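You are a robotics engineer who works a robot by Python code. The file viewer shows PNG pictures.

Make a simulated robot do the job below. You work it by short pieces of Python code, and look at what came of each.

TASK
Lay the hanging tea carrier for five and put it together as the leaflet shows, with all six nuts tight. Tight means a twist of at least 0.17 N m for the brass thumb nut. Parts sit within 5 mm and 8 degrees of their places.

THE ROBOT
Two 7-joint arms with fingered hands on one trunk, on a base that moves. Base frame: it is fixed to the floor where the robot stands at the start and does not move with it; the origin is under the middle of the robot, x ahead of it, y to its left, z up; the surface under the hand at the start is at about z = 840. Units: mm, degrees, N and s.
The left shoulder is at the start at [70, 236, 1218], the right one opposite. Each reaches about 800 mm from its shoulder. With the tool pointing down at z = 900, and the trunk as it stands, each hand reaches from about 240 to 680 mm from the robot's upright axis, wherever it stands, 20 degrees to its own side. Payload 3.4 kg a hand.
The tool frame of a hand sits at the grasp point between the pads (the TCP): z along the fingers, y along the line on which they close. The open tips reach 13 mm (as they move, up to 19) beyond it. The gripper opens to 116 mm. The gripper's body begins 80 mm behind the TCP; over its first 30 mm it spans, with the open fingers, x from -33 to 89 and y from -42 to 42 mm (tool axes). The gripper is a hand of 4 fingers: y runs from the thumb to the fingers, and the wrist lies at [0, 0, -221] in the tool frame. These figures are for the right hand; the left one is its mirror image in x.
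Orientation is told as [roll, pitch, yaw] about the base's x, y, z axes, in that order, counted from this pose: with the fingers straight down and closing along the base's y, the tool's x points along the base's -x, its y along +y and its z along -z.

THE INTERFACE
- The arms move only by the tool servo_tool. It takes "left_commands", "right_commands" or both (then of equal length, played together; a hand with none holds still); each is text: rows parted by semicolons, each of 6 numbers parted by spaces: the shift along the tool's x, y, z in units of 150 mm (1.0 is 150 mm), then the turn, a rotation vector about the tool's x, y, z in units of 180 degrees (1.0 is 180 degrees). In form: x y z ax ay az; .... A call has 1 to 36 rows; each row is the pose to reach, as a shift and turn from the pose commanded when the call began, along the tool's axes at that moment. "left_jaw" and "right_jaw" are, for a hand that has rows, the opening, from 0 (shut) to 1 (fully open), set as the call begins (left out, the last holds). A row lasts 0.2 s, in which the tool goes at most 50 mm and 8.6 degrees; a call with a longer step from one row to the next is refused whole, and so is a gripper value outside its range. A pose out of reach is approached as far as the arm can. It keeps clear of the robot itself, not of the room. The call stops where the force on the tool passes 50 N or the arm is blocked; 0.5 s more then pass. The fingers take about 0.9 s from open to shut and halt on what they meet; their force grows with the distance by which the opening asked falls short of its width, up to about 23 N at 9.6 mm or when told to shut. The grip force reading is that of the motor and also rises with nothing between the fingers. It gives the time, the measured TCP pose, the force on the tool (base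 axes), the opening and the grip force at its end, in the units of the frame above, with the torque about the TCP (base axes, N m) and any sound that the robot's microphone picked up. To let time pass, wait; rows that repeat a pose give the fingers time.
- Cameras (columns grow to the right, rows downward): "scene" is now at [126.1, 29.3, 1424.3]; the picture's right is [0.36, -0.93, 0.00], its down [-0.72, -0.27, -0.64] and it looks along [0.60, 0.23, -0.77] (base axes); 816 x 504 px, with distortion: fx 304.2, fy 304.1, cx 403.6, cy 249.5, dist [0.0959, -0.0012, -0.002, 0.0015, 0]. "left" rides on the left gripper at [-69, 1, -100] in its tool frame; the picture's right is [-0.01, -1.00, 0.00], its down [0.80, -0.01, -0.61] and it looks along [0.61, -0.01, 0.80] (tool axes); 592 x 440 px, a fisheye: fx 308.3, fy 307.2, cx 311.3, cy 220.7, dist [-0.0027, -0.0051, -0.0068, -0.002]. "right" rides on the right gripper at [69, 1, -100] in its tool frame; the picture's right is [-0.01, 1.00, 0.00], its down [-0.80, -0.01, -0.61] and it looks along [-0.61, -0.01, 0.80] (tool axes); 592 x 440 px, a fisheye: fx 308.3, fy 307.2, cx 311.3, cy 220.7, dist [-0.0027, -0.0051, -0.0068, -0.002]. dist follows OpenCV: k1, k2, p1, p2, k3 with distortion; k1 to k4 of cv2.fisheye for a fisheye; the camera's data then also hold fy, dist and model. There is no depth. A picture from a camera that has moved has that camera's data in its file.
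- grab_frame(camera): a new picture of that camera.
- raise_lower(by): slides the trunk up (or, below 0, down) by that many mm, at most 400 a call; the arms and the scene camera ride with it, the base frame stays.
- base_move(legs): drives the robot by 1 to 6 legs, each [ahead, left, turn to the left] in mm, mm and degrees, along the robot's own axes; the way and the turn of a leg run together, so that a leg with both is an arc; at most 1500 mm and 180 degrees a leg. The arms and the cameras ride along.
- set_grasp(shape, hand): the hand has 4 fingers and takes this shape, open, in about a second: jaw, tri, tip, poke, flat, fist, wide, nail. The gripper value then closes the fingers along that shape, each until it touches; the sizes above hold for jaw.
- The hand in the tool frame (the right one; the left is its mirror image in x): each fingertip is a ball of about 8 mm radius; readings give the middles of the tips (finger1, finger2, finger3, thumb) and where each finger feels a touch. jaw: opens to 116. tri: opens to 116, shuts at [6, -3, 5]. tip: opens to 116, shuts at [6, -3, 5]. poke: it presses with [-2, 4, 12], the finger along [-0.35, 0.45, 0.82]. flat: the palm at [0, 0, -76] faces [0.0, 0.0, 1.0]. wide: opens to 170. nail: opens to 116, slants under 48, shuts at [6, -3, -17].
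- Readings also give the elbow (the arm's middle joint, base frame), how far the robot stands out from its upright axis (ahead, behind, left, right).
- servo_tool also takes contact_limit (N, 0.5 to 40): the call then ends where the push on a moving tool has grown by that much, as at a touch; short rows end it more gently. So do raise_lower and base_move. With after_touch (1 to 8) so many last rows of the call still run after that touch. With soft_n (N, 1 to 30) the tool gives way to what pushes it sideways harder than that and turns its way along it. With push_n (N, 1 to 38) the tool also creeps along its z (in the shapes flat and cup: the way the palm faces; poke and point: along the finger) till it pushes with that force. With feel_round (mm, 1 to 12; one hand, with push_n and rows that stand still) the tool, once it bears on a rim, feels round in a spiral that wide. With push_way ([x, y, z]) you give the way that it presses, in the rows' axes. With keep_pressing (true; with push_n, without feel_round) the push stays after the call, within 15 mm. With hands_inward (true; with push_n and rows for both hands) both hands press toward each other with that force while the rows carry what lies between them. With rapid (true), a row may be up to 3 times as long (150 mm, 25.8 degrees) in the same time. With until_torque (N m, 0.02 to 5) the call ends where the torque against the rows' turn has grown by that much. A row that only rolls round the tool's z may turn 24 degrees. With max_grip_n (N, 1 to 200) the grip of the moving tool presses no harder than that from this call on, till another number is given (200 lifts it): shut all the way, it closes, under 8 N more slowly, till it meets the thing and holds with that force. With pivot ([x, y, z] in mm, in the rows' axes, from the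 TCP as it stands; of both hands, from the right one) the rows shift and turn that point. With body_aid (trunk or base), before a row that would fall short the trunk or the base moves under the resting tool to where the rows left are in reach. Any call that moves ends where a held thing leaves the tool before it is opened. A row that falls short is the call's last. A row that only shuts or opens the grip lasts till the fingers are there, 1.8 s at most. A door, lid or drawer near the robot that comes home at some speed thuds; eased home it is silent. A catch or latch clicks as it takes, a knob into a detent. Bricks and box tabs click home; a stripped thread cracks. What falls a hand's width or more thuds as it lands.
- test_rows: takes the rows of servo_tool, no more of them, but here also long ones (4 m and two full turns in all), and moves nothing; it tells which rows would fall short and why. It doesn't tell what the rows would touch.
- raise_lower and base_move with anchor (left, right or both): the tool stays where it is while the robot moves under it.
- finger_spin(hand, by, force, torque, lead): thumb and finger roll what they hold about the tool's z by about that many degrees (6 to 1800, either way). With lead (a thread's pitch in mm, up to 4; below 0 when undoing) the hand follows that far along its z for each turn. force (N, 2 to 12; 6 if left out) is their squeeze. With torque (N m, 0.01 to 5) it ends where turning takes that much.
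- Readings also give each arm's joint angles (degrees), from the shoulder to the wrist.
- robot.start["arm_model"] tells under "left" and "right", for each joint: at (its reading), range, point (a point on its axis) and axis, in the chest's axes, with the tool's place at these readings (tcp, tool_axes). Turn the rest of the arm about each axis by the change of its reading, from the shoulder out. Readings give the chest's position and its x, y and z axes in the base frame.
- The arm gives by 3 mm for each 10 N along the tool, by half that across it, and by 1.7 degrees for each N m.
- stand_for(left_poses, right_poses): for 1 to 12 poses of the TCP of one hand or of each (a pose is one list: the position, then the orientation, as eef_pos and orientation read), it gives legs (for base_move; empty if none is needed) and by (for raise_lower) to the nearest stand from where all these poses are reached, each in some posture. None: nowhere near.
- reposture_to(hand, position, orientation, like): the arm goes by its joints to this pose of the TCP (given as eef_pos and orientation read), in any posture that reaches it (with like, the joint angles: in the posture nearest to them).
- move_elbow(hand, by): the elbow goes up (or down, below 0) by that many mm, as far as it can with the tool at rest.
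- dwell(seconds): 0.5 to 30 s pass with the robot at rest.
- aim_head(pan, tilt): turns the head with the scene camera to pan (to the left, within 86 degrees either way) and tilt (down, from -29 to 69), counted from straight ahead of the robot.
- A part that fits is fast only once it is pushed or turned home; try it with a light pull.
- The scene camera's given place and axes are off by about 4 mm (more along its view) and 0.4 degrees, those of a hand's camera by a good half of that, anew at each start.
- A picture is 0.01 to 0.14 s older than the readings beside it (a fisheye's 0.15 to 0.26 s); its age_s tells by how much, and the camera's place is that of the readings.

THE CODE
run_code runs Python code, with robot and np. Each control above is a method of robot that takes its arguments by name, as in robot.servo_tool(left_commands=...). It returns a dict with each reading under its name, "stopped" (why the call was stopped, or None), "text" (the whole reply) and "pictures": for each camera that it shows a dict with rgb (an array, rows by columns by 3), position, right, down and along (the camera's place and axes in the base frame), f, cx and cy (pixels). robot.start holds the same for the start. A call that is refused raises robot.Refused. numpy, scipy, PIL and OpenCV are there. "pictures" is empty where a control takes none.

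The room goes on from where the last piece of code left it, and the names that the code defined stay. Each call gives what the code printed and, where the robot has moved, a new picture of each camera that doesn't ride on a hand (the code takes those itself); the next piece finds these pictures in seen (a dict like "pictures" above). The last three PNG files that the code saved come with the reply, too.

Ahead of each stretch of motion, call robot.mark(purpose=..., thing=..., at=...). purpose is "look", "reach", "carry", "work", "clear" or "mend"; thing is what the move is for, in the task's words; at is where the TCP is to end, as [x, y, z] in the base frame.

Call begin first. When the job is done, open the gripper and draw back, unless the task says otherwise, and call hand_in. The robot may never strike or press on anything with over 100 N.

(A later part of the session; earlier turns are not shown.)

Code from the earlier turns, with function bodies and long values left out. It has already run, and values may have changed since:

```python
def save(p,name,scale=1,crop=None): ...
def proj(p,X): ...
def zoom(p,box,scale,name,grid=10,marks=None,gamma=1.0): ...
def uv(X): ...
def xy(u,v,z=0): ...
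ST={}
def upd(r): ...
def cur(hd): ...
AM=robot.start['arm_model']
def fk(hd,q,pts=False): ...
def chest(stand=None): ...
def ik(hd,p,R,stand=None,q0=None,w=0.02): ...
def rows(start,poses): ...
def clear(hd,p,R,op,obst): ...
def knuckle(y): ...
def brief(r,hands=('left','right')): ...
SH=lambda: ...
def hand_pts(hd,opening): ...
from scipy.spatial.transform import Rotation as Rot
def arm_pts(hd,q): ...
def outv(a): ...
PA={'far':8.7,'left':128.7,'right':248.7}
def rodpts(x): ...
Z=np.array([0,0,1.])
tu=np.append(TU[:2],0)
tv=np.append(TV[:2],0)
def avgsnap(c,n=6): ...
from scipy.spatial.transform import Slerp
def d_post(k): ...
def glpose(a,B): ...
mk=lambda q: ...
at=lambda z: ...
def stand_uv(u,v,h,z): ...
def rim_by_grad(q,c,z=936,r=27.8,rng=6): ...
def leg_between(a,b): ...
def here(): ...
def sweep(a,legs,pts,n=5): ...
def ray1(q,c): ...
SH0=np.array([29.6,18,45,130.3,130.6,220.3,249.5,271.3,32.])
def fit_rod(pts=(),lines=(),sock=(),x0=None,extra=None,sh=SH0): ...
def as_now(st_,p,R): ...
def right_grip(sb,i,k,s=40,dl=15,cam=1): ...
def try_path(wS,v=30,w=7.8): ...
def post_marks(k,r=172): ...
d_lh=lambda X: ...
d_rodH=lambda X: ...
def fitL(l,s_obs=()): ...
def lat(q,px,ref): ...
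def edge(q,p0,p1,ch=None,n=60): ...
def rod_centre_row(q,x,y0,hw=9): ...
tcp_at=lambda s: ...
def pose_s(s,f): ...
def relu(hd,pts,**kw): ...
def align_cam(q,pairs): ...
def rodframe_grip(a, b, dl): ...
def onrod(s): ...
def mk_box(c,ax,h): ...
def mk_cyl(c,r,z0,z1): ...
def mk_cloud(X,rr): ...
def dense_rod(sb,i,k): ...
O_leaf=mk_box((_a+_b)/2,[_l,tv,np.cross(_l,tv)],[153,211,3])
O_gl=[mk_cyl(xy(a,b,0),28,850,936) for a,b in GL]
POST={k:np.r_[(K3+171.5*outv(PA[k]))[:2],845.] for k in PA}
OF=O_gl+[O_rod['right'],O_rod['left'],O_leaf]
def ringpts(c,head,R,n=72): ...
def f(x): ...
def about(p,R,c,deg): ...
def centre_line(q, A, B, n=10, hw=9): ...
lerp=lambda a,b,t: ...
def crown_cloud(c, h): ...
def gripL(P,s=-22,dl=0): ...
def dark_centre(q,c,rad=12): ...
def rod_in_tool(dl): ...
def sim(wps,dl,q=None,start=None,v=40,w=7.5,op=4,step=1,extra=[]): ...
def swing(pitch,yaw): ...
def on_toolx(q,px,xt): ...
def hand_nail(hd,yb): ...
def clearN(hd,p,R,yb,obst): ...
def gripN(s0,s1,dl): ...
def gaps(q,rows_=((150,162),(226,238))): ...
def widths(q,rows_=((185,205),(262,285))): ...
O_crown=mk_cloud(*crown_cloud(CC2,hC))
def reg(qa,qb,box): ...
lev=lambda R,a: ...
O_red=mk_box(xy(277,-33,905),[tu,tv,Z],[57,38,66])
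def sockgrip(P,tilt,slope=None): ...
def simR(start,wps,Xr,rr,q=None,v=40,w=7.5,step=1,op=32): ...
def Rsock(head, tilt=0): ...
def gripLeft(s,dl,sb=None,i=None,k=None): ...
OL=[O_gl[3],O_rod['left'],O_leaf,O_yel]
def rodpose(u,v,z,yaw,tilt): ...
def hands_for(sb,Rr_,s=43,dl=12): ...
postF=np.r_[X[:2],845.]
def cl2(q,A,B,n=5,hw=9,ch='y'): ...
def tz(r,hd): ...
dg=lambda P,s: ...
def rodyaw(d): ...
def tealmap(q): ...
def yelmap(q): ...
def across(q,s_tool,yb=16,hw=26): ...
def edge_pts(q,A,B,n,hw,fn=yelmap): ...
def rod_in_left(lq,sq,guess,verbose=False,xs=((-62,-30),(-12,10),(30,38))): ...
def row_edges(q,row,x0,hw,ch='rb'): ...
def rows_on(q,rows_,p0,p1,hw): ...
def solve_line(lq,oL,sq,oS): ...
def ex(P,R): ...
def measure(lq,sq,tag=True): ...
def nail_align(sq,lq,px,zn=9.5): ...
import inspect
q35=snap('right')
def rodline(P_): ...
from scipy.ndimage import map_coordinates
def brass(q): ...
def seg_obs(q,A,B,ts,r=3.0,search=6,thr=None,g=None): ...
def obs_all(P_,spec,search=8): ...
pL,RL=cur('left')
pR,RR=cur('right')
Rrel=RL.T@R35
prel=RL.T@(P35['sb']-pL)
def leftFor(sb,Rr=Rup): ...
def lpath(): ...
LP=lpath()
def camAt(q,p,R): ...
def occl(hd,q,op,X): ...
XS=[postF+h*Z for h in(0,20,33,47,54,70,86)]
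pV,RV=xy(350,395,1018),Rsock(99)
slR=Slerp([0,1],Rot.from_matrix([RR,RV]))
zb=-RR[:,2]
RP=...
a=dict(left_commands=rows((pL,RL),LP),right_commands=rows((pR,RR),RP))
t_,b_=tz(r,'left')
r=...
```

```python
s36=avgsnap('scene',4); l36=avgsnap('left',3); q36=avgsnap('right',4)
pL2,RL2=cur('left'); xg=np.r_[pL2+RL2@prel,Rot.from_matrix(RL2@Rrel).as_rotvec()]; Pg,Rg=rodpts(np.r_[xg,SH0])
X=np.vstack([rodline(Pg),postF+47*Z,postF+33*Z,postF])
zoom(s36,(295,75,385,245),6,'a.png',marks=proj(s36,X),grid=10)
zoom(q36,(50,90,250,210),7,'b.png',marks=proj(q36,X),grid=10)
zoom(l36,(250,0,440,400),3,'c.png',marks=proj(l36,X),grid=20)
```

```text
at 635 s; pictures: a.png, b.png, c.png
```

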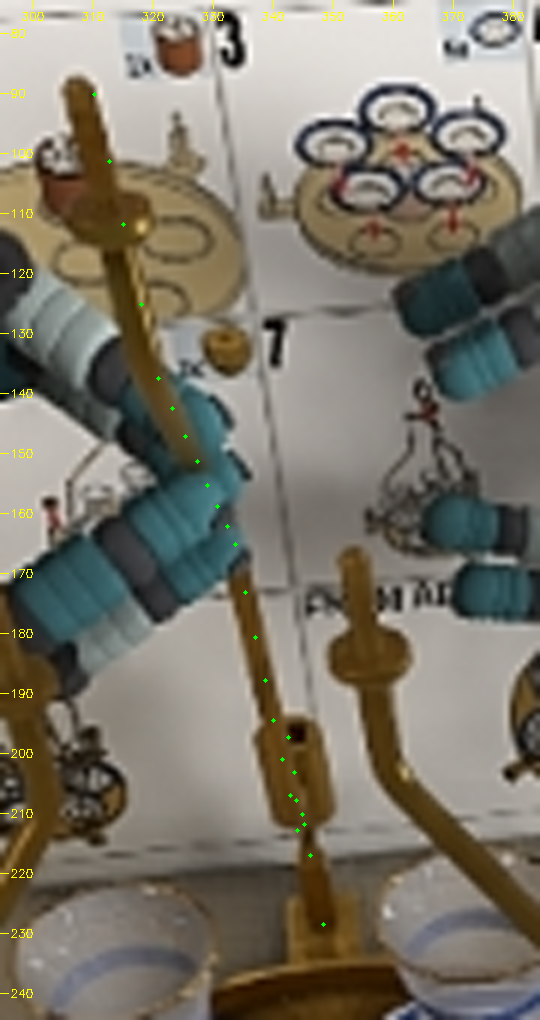

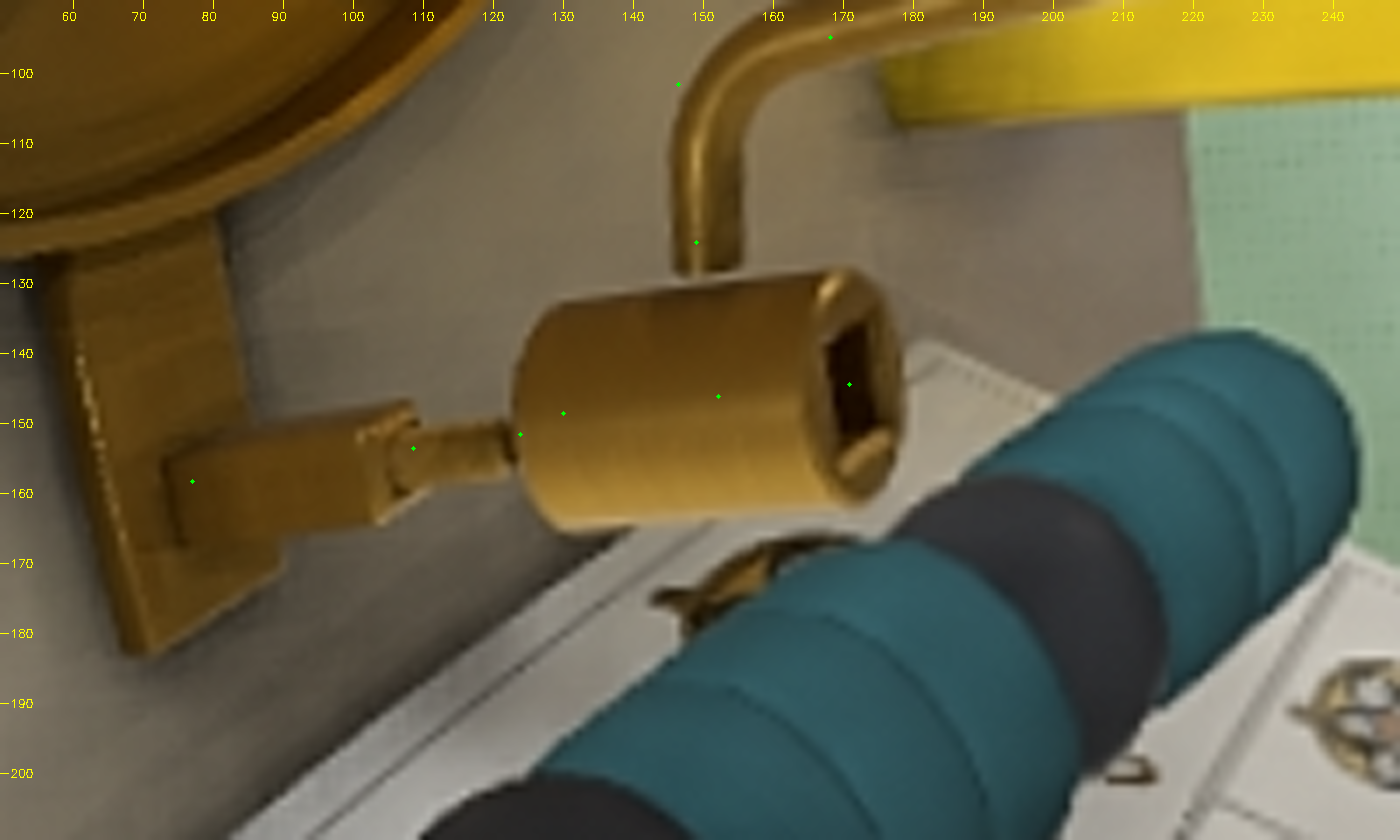

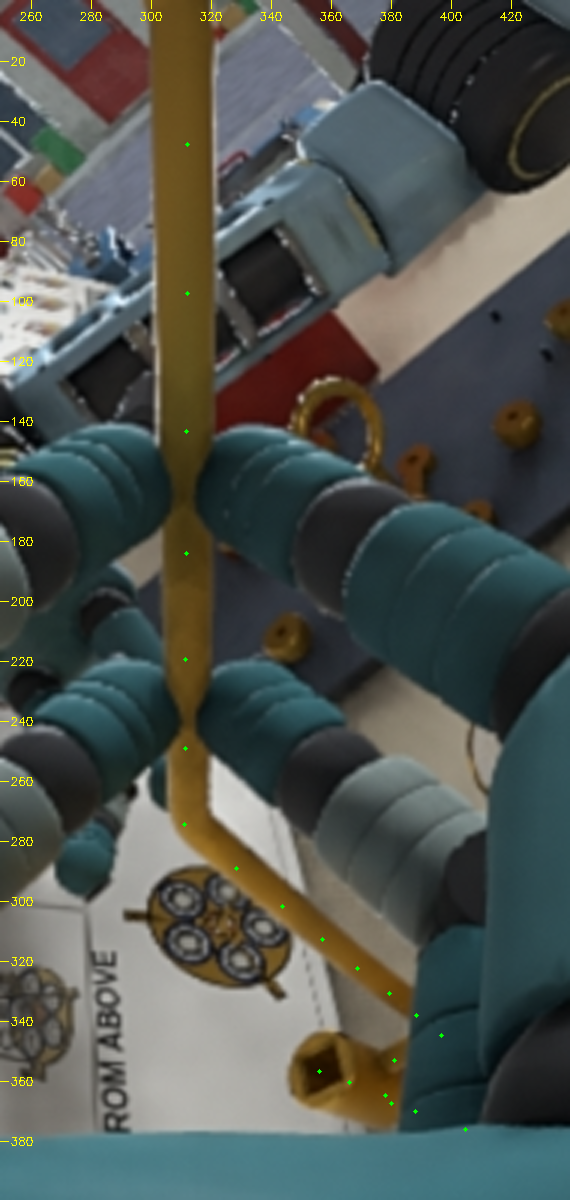

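```python
zoom(s36,(330,188,360,238),20,'a.png',grid=5,gamma=0.8)
def edges_across(q,A,B,t,hw,g):
    X=A+(B-A)*t; a=proj(q,X)[0]; d=proj(q,X+(B-A)*0.01)[0]-a; d/=np.linalg.norm(d); nn=np.array([-d[1],d[0]])
    s=np.arange(-hw,hw+.01,0.1); v=map_coordinates(g,[a[1]+s*nn[1],a[0]+s*nn[0]],order=1)
    dv=np.gradient(np.convolve(v,np.ones(7)/7,'same')); dv[:6]=0; dv[-6:]=0
    i0=np.argmax(np.where(s<0,dv,0)); i1=np.argmin(np.where(s>0,dv,0))
    return a+nn*(s[i0]+s[i1])/2,s[i1]-s[i0],(s[i0]+s[i1])/2
for q,hw1,hw2 in((q36,21,8),(s36,9,5)):
    g=brass(q)
    print('socket',[tuple(np.round(edges_across(q,Pg['sb'],Pg['st'],t,hw1,g)[1:],2)) for t in np.linspace(0.1,0.9,5)])
    print('stud',[tuple(np.round(edges_across(q,postF,postF+47*Z,t,hw2,g)[1:],2)) for t in np.linspace(0.76,0.92,4)])
    print('post',[tuple(np.round(edges_across(q,postF,postF+47*Z,t,hw2+5 if q is q36 else hw2,g)[1:],2)) for t in np.linspace(0.3,0.62,4)])
print(np.round(uv(Pg['sb']),2),np.round(uv(postF),2),np.round(uv(Pg['st']),2), np.round(uv(q36['position'])), np.round(uv(s36['position'])))
for q in(q36,s36): print(proj(q,[Pg['sb'],Pg['sb']+tu,Pg['sb']+tv,Pg['sb']+Z])-proj(q,Pg['sb']))
```

```text
socket [(np.float64(31.3), np.float64(-0.15)), (np.float64(32.1), np.float64(0.15)), (np.float64(32.2), np.float64(0.0)), (np.float64(32.0), np.float64(-0.1)), (np.float64(33.1), np.float64(0.25))]
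stud [(np.float64(7.0), np.float64(1.7)), (np.float64(6.9), np.float64(1.25)), (np.float64(7.0), np.float64(1.5)), (np.float64(6.9), np.float64(1.75))]
post [(np.float64(14.3), np.float64(2.15)), (np.float64(16.2), np.float64(1.8)), (np.float64(16.2), np.float64(1.7)), (np.float64(14.2), np.float64(0.4))]
socket [(np.float64(9.4), np.float64(0.2)), (np.float64(10.1), np.float64(0.25)), (np.float64(11.0), np.float64(0.2)), (np.float64(10.4), np.float64(0.2)), (np.float64(11.0), np.float64(0.2))]
stud [(np.float64(2.9), np.float64(-0.15)), (np.float64(2.2), np.float64(-0.3)), (np.float64(1.1), np.float64(0.45)), (np.float64(1.1), np.float64(0.45))]
post [(np.float64(4.3), np.float64(0.05)), (np.float64(4.9), np.float64(-0.05)), (np.float64(4.2), np.float64(-0.3)), (np.float64(3.8), np.float64(0.1))]
[339.8 461.1 897.9] [341.5 461.4 845. ] [340.  461.1 929.9] [ 300.  283. 1019.] [-145.  422. 1304.]
[[ 0.   0. ]
 [ 0.3  1.4]
 [ 0.7 -0.4]
 [ 1.2 -0.1]]
[[ 0.   0. ]
 [-0.  -0.3]
 [-0.5  0.1]
 [-0.1 -0.4]]
at 635 s; pictures: a.png
```

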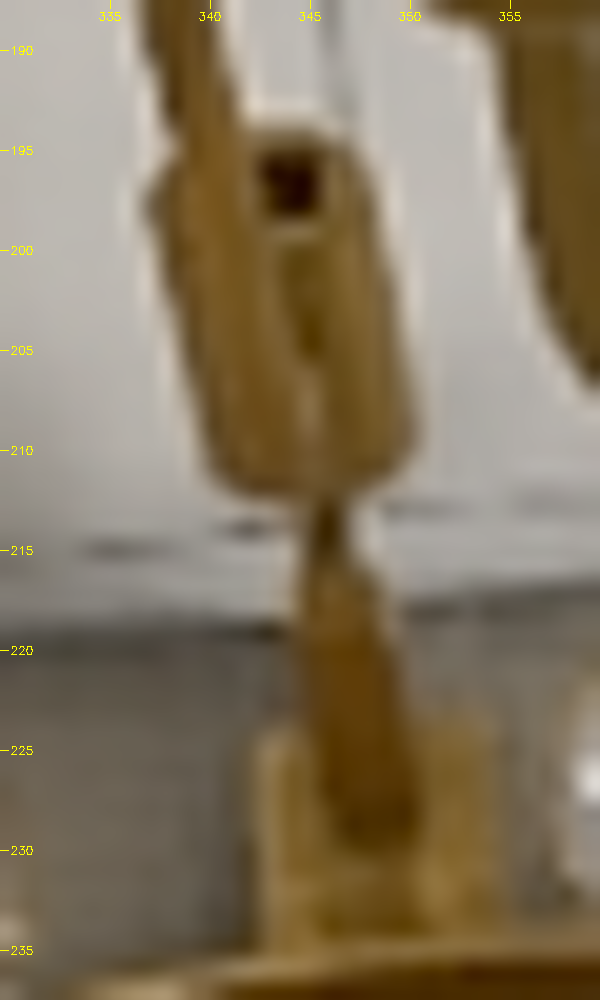

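```python
r=relu('left',[(2.4,0.8,-1.5),(3.0,1.0,-7),(3.0,1.0,-15.5)]); brief(r,['left']); print(tz(r,'left'))
```

```text
left pos [527.6, 549.3, 1046.9] rpy [83.5, -46.6, -171.5] F [0.5, 0.8, -0.1] T [-0.02, 0.03, -0.04] w 3.3 gf 12.4 q [67, 14, -48, 57, 133, -77, -28]
  t 636.2 chest z 1095.7 ['left_touch: [[-19.2, 3.8, 4.4], [18.1, 2.9, 4.7], [19.6, -3.3, 4.2], [-19.4, -3.2, 3.9]]']
([4.15, 4.45], 4.03)
at 636 s; pictures: scene
```

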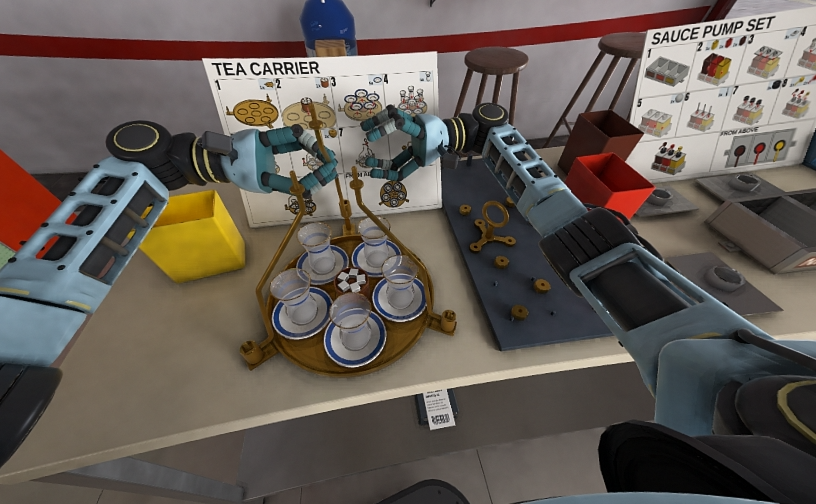

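```python
s37=avgsnap('scene',4); l37=avgsnap('left',2); q37=avgsnap('right',4)
pL2,RL2=cur('left'); xg=np.r_[pL2+RL2@prel,Rot.from_matrix(RL2@Rrel).as_rotvec()]; Pg,Rg=rodpts(np.r_[xg,SH0])
X=np.vstack([rodline(Pg),postF+47*Z,postF+33*Z,postF])
zoom(s37,(330,188,360,238),20,'a.png',grid=5,gamma=0.8)
zoom(q37,(50,90,250,210),7,'b.png',marks=proj(q37,X),grid=10)
zoom(l37,(250,0,440,400),3,'c.png',marks=proj(l37,X),grid=20)
for q,hw1,hw2 in((q37,21,8),(s37,9,5)):
    g=brass(q)
    print('socket',[np.round(edges_across(q,Pg['sb'],Pg['st'],t,hw1,g)[1:],2).tolist() for t in np.linspace(0.1,0.9,5)])
    print('post',[np.round(edges_across(q,postF,postF+47*Z,t,hw2+5 if q is q37 else hw2,g)[1:],2).tolist() for t in np.linspace(0.3,0.55,4)])
print(np.round(uv(Pg['sb']),2),np.round(uv(postF),2),np.round(uv(Pg['st']),2))
```

```text
socket [[30.2, 0.7], [30.1, 0.55], [31.3, 0.85], [31.2, 0.7], [21.1, -5.55]]
post [[16.2, 1.1], [17.0, 1.1], [16.0, 1.2], [16.2, 0.8]]
socket [[9.3, 0.85], [10.0, 0.8], [9.4, 0.8], [10.1, 0.75], [10.2, 0.3]]
post [[4.3, 0.05], [4.9, -0.15], [5.1, 0.05], [4.1, -0.05]]
[342.6 462.2 883.5] [341.5 461.4 845. ] [342.9 462.2 915.5]
at 636 s; pictures: a.png, b.png, c.png
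```

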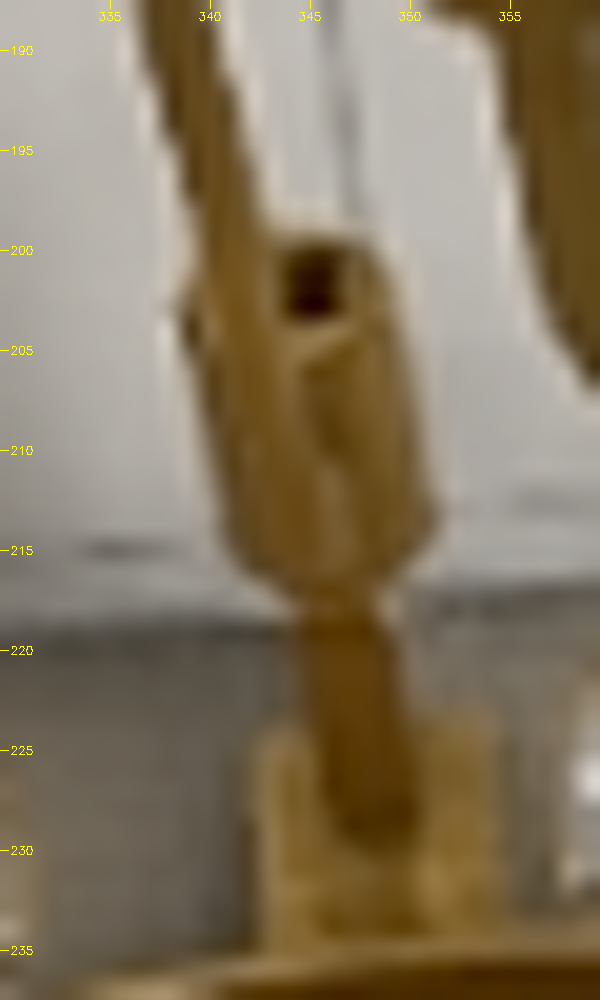

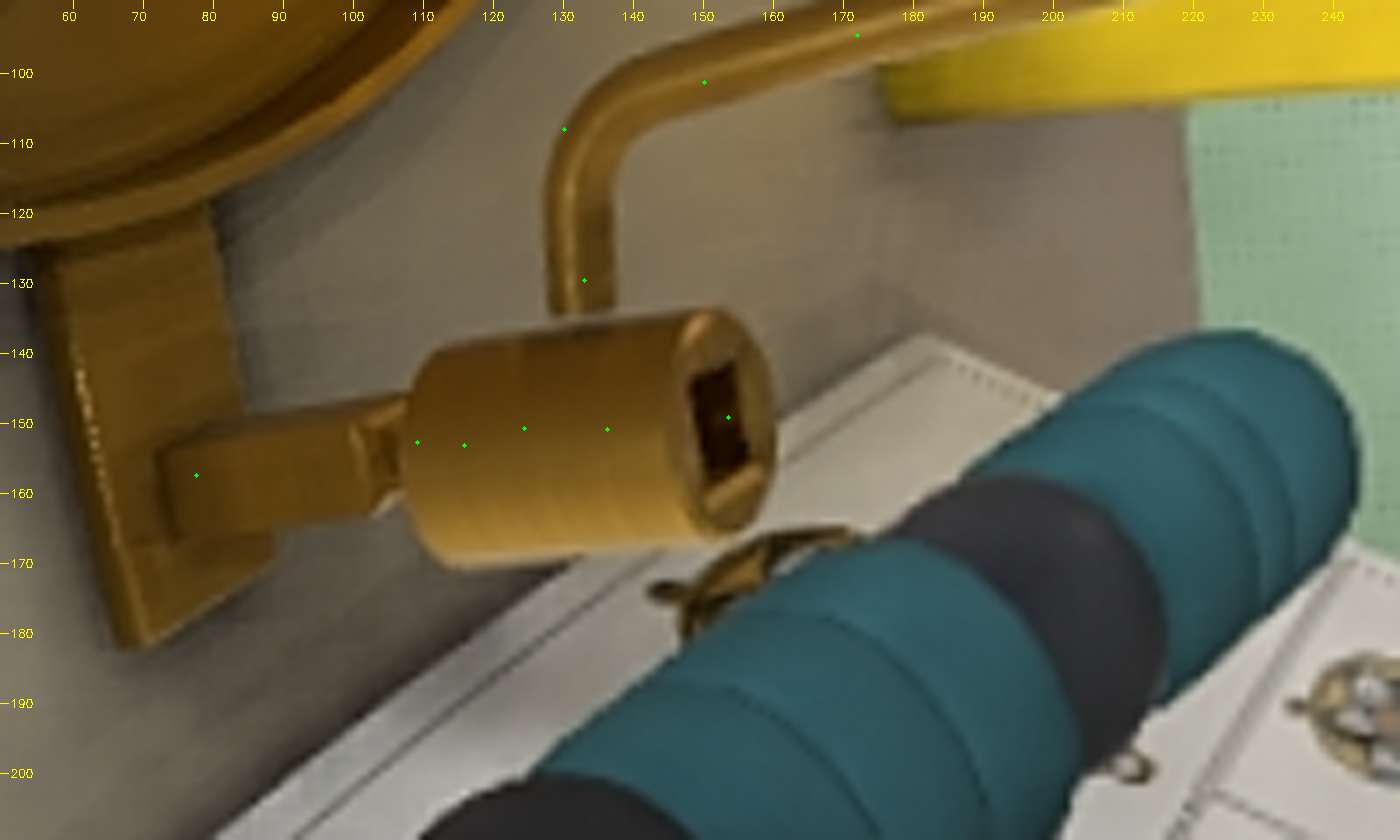

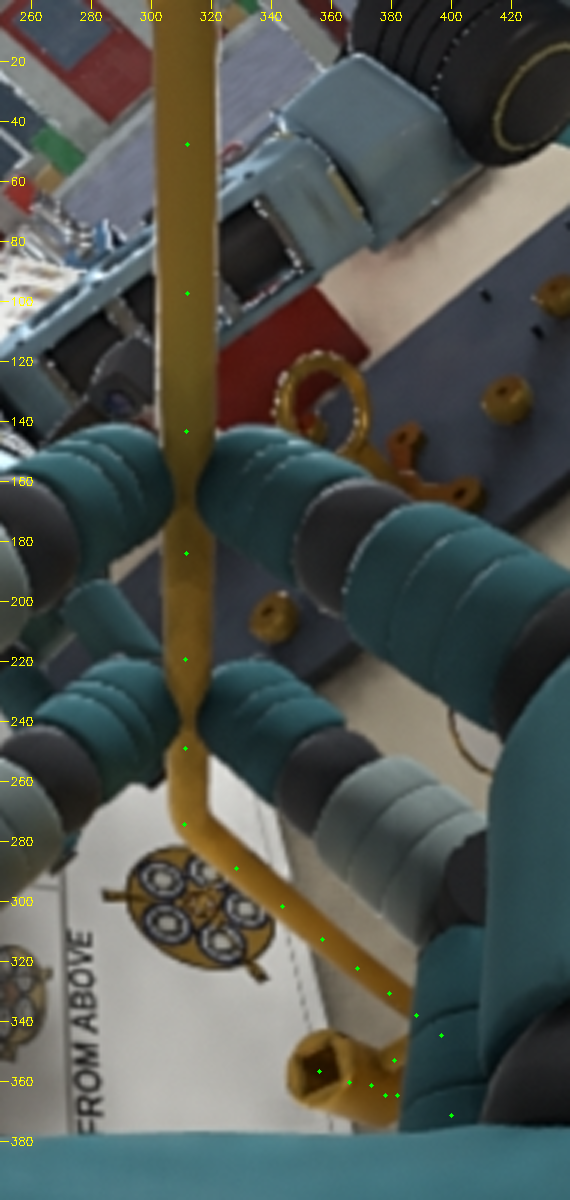

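```python
r=relu('left',[(-0.4,0.85,-2)]+[(-0.4,0.85,-z) for z in(6.5,11.5,16.5,21.5,26.5,31.5)],contact_limit=3); brief(r,['left']); print(tz(r,'left'),r['stopped'])
```

```text
left pos [527.0, 549.0, 1037.5] rpy [83.4, -46.6, -171.4] F [-1.0, 0.7, -0.7] T [0.02, 0.06, 0.04] w 3.3 gf 13.3 q [67, 15, -51, 57, 135, -77, -29]
  t 637.6 chest z 1094.8 ['left_touch: [[-18.8, 3.5, 4.8], [17.8, 3.7, 4.8], [18.9, -4.5, 5.4], [-19.0, -3.0, 4.5]]', "stopped in row 5 (left hand): the force on the tool changed by as much as was asked; the commanded pose now lies on the row's line, as far along as the tool got"]
([4.65, 5.1], 4.03) stopped in row 5 (left hand): the force on the tool changed by as much as was asked; the commanded pose now lies on the row's line, as far along as the tool got
at 638 s; pictures: scene
```

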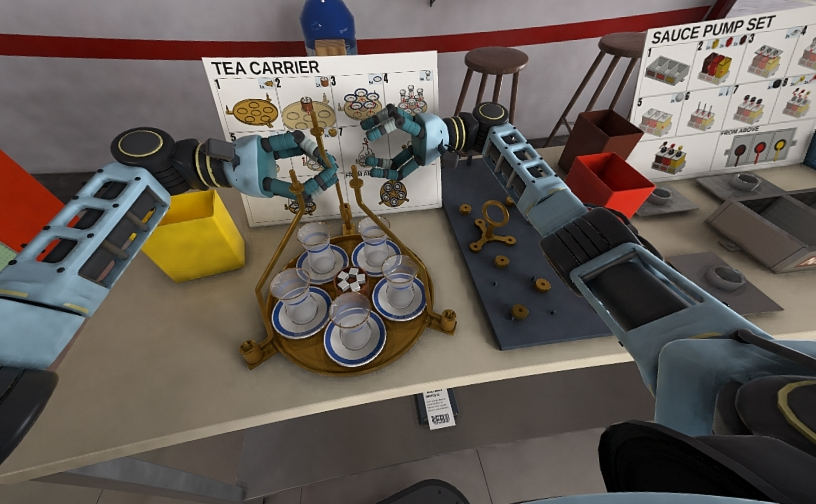

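```python
s38=avgsnap('scene',2); l38=avgsnap('left',1); q38=avgsnap('right',2)
zoom(s38,(120,60,460,300),4,'a.png',grid=20,gamma=0.8)
zoom(q38,(50,90,250,210),7,'b.png',marks=proj(q38,[postF+h*Z for h in(0,32,47)]),grid=10)
save(l38,'c.png',2)
```

```text
at 638 s; pictures: a.png, b.png, c.png
```

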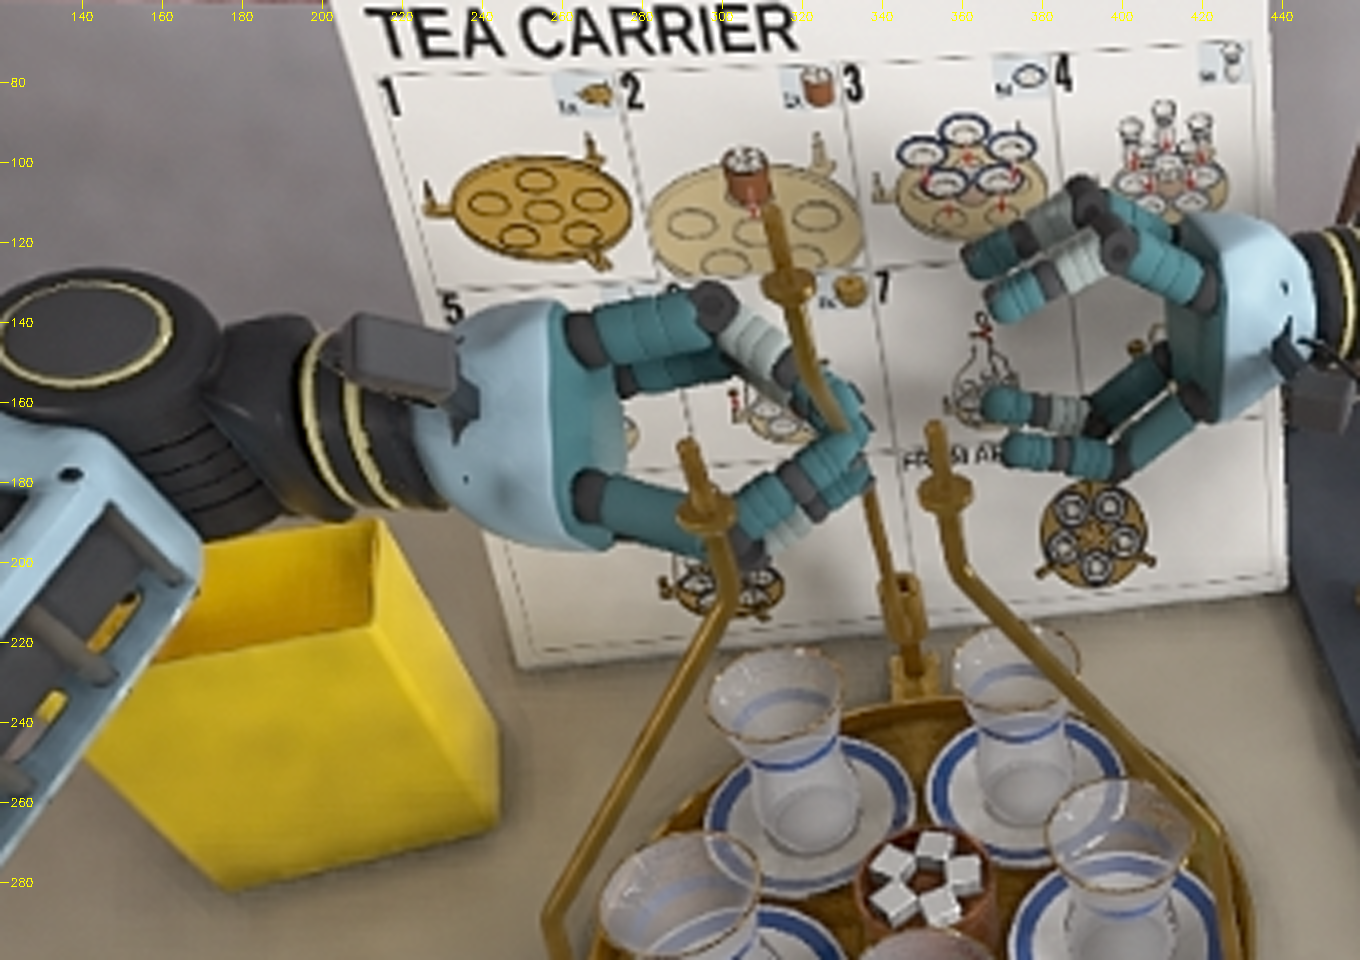

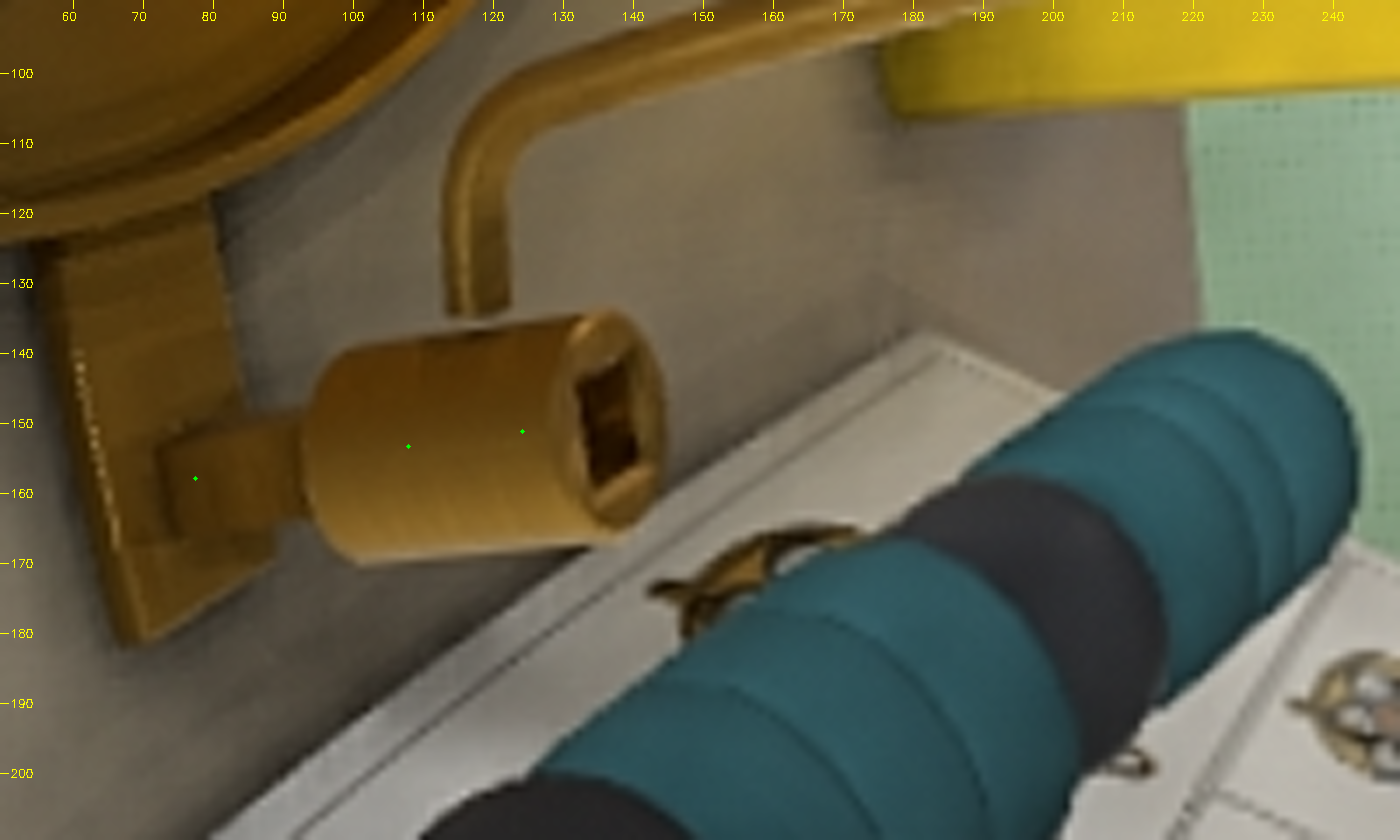

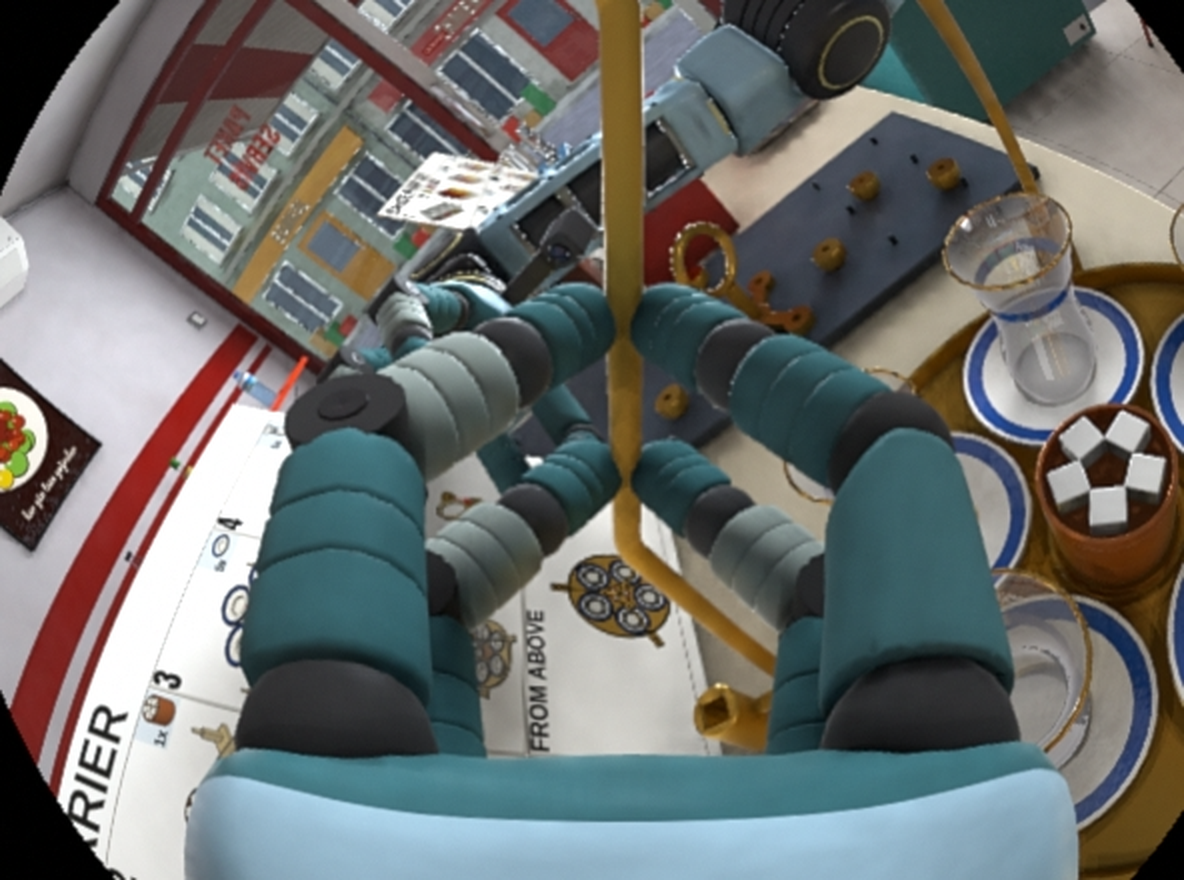

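```python
r=relu('left',[(0.1,0,-z) for z in(4,9,14,18.5,22)],contact_limit=5); brief(r,['left']); print(tz(r,'left'),r['stopped'])
```

```text
left pos [528.3, 550.4, 1016.6] rpy [83.5, -46.4, -171.0] F [-0.4, 0.0, -0.1] T [-0.01, 0.09, 0.03] w 3.4 gf 13.1 q [65, 15, -50, 56, 134, -76, -32]
  t 639.2 chest z 1094.8 ['left_touch: [[-18.6, 4.4, 5.0], [18.2, 2.3, 6.0], [18.2, -4.3, 5.4], [-18.8, -3.0, 4.6]]']
([4.8, 5.7], 4.03) None
at 639 s; pictures: scene
```

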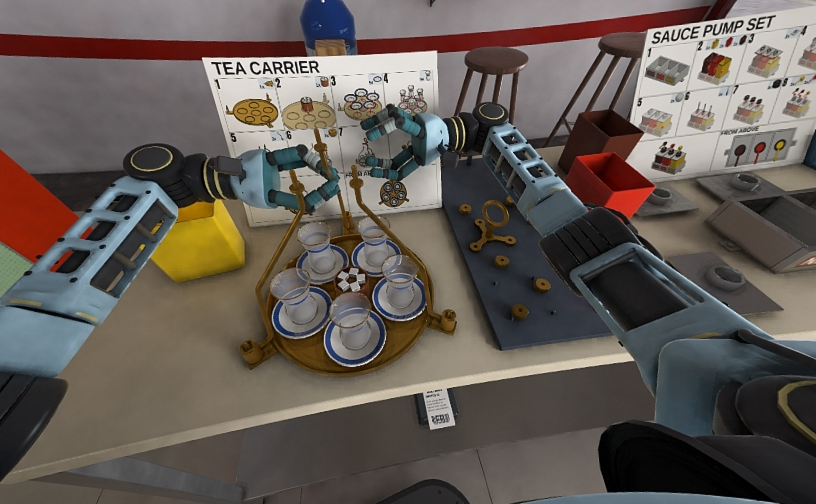

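```python
s38=avgsnap('scene',2); q38=avgsnap('right',2)
zoom(s38,(120,60,460,300),4,'a.png',grid=20,gamma=0.8)
zoom(q38,(50,90,250,210),7,'b.png',marks=proj(q38,[postF+h*Z for h in(0,32,47)]),grid=10)
```

```text
at 639 s; pictures: a.png, b.png
```

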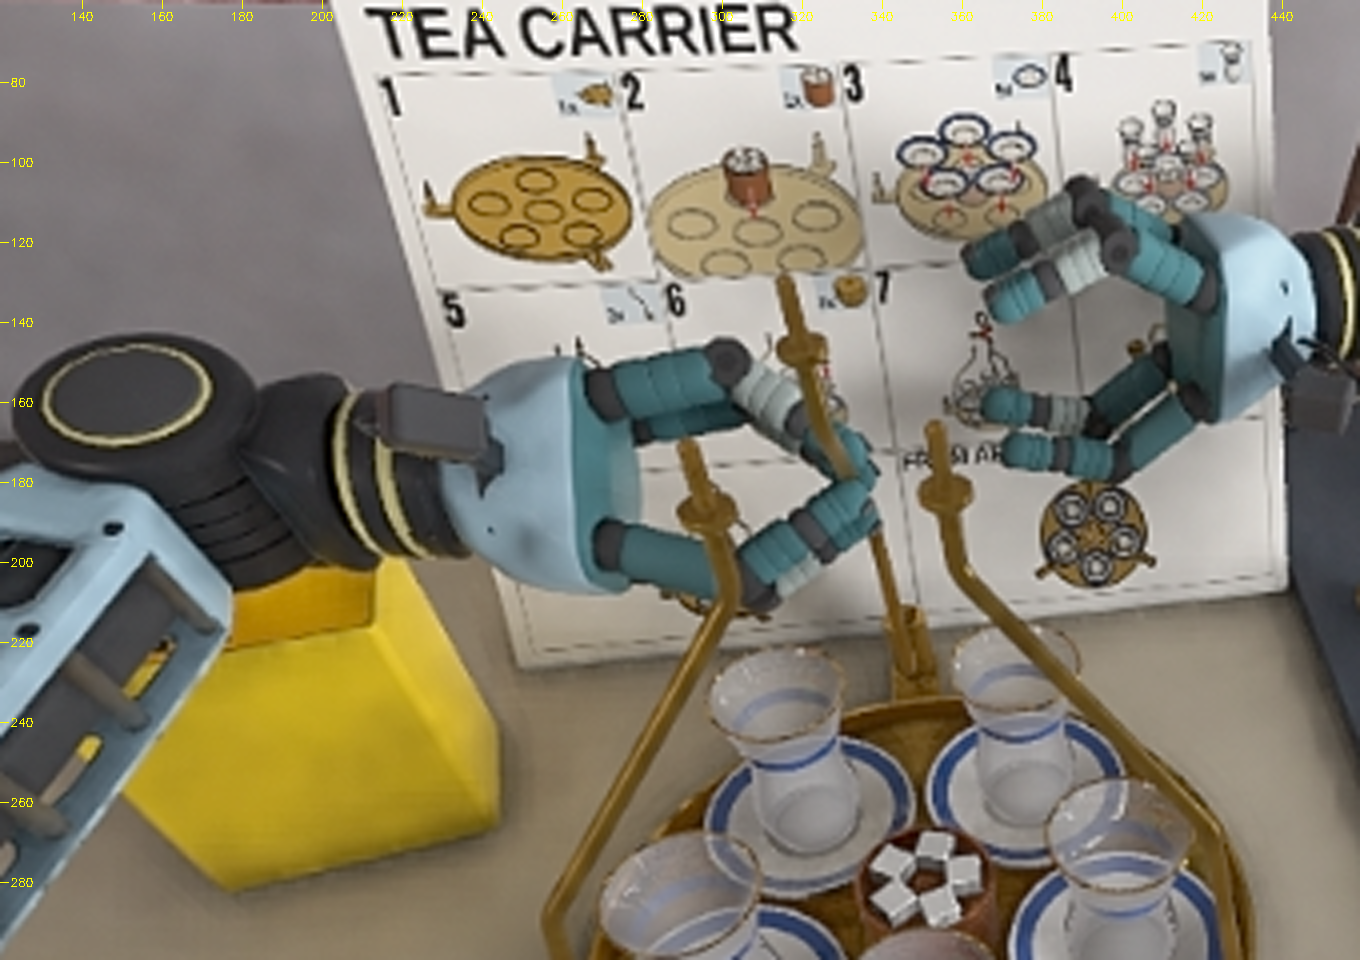

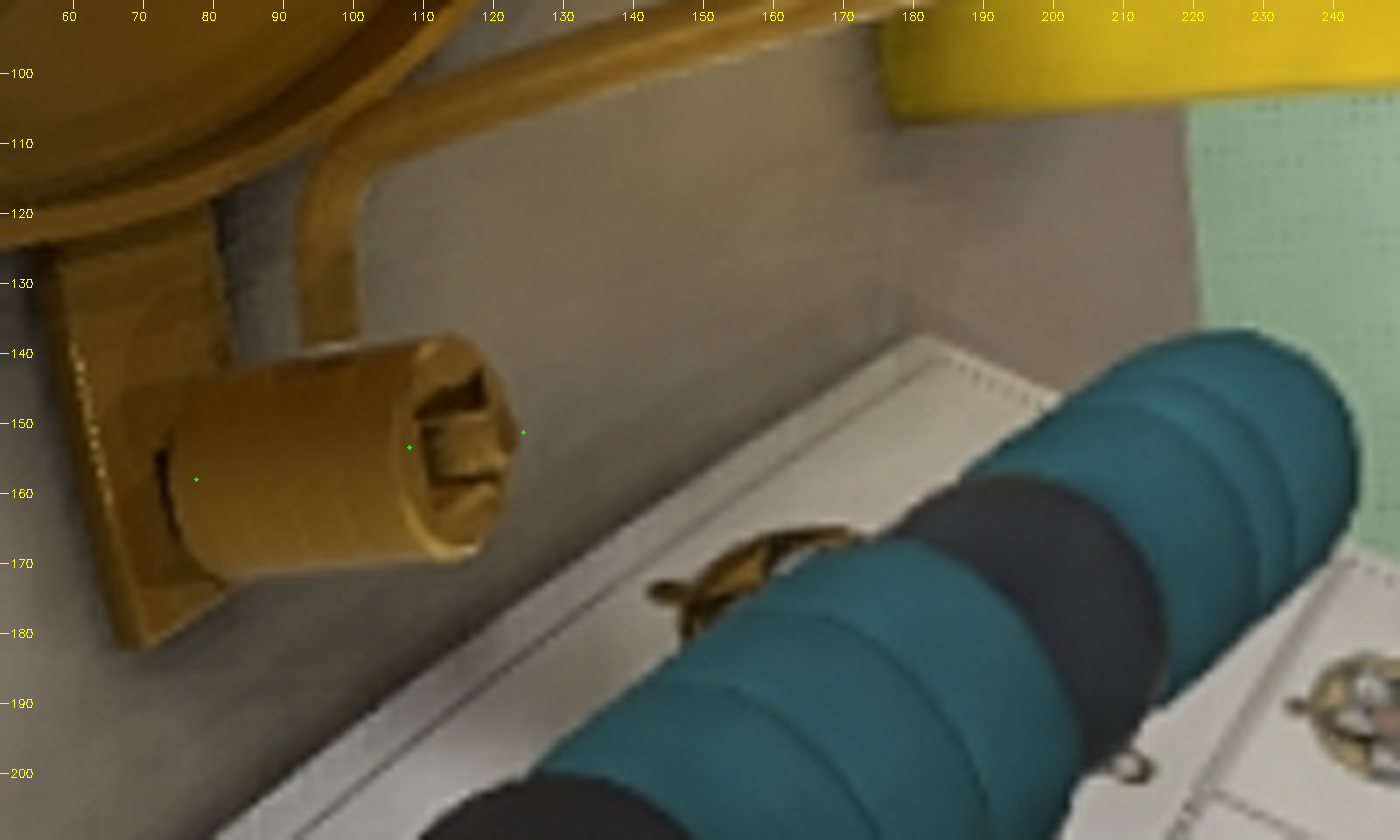

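```python
r=relu('left',[(0,0,-z) for z in(3.5,6.5)],contact_limit=4); brief(r,['left']); print(tz(r,'left'),r['stopped'])
q38=avgsnap('right',1)
zoom(q38,(50,90,250,210),7,'b.png',marks=proj(q38,[postF+h*Z for h in(0,32,47)]),grid=10)
```

```text
left pos [527.6, 548.9, 1010.1] rpy [83.7, -46.4, -171.0] F [-3.3, -0.3, 2.6] T [0.01, 0.07, 0.03] w 3.4 gf 13.3 q [64, 15, -50, 56, 134, -77, -32]
  t 640.1 chest z 1093.8 ['left_touch: [[-19.1, 3.8, 4.7], [17.6, 2.7, 4.9], [19.0, -3.8, 4.7], [-18.9, -2.8, 4.6]]']
([4.65, 4.8], 4.03) None
at 640 s; pictures: scene, b.png
```

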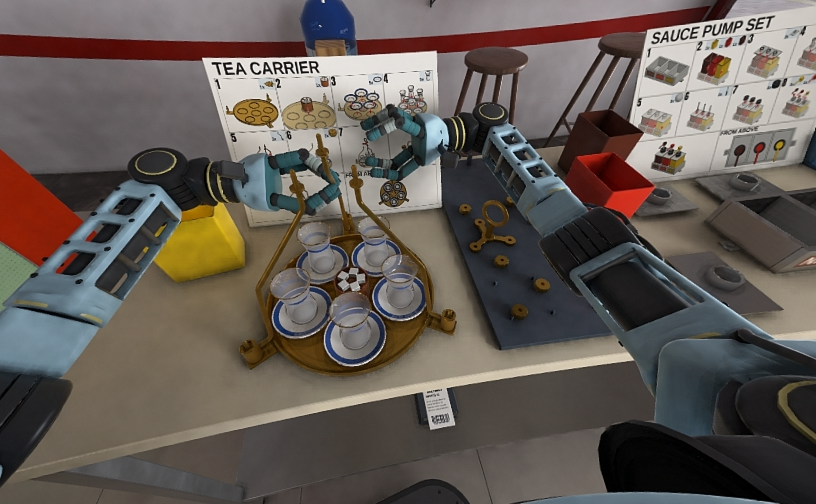

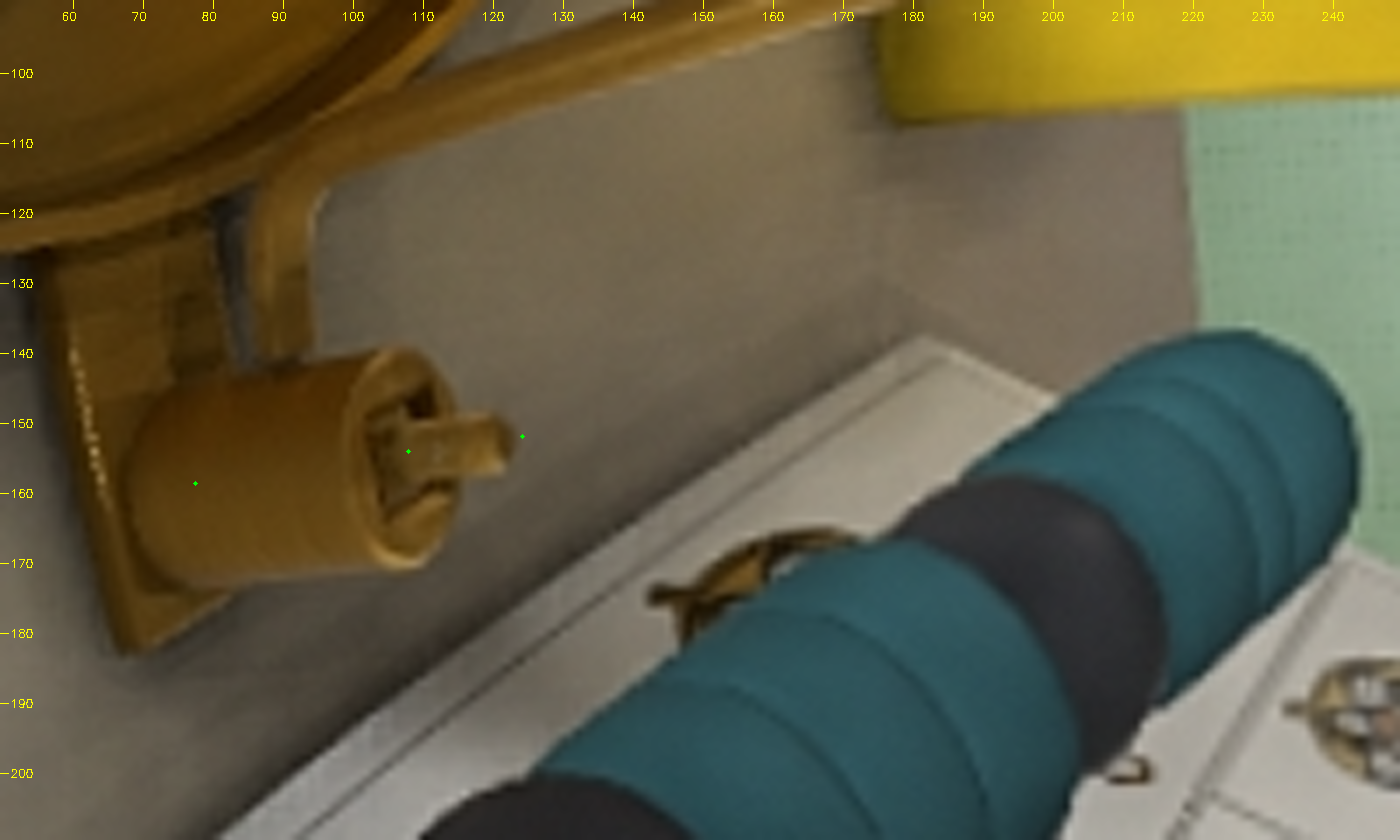

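```python
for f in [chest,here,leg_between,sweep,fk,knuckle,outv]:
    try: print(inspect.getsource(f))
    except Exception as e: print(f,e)
print(AM['right']['range']); print(np.round([uv(a) for a in arm_pts('right',ST['right_joint angles'])])); print(np.round([uv(a) for a in arm_pts('left',ST['left_joint angles'])]))
print({k:np.round(uv(v),1) for k,v in POST.items()},PA,here())
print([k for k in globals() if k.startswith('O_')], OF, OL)
```

```text
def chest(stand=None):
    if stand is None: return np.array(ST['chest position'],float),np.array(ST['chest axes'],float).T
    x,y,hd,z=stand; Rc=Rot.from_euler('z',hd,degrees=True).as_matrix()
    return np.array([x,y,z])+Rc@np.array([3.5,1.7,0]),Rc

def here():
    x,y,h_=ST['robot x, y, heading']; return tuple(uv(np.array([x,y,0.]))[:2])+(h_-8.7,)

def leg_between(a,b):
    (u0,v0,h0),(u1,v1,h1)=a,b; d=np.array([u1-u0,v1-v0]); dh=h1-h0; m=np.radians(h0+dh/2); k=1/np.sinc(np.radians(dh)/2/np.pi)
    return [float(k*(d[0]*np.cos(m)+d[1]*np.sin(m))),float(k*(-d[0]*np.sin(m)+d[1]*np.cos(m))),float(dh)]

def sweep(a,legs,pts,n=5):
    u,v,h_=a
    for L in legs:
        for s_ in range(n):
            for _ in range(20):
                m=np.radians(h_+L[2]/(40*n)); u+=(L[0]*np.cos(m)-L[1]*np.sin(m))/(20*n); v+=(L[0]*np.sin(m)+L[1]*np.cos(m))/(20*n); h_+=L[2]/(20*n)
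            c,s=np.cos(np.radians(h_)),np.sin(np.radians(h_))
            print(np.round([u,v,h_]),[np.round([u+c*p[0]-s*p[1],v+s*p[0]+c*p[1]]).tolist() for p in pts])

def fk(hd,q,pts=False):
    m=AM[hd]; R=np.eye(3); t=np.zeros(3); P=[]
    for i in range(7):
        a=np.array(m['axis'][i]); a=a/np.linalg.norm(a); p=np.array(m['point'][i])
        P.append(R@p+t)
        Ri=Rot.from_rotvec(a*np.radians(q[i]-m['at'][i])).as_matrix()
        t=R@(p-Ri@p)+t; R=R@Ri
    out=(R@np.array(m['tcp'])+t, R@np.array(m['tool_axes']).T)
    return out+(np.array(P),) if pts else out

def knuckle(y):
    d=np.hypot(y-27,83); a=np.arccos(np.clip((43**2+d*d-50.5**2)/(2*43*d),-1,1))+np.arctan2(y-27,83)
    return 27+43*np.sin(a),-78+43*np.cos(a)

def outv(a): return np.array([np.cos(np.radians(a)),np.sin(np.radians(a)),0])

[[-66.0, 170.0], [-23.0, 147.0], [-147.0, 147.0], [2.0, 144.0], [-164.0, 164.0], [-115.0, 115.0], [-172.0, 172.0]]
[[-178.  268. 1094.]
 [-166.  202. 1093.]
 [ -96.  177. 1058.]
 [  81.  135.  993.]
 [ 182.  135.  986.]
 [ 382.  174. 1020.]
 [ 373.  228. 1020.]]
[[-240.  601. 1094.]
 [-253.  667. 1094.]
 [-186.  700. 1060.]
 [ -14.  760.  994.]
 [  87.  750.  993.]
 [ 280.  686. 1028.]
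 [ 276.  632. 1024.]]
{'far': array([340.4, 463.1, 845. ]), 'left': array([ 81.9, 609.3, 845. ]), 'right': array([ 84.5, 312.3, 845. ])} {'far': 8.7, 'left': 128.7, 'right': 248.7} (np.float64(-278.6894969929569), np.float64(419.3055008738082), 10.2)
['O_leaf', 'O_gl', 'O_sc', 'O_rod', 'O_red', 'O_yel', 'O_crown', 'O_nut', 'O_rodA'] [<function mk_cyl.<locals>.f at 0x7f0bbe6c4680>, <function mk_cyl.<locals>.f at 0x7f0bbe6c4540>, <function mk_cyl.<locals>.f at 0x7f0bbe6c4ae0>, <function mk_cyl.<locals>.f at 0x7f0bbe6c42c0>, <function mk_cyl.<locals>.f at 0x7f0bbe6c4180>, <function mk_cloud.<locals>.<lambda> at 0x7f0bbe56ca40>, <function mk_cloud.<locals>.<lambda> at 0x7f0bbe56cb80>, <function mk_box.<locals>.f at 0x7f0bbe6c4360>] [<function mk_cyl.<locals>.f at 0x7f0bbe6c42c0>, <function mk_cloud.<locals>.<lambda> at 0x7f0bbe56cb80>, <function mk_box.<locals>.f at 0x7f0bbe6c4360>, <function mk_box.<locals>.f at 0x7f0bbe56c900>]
at 640 s; pictures: none, as the robot has not moved
```

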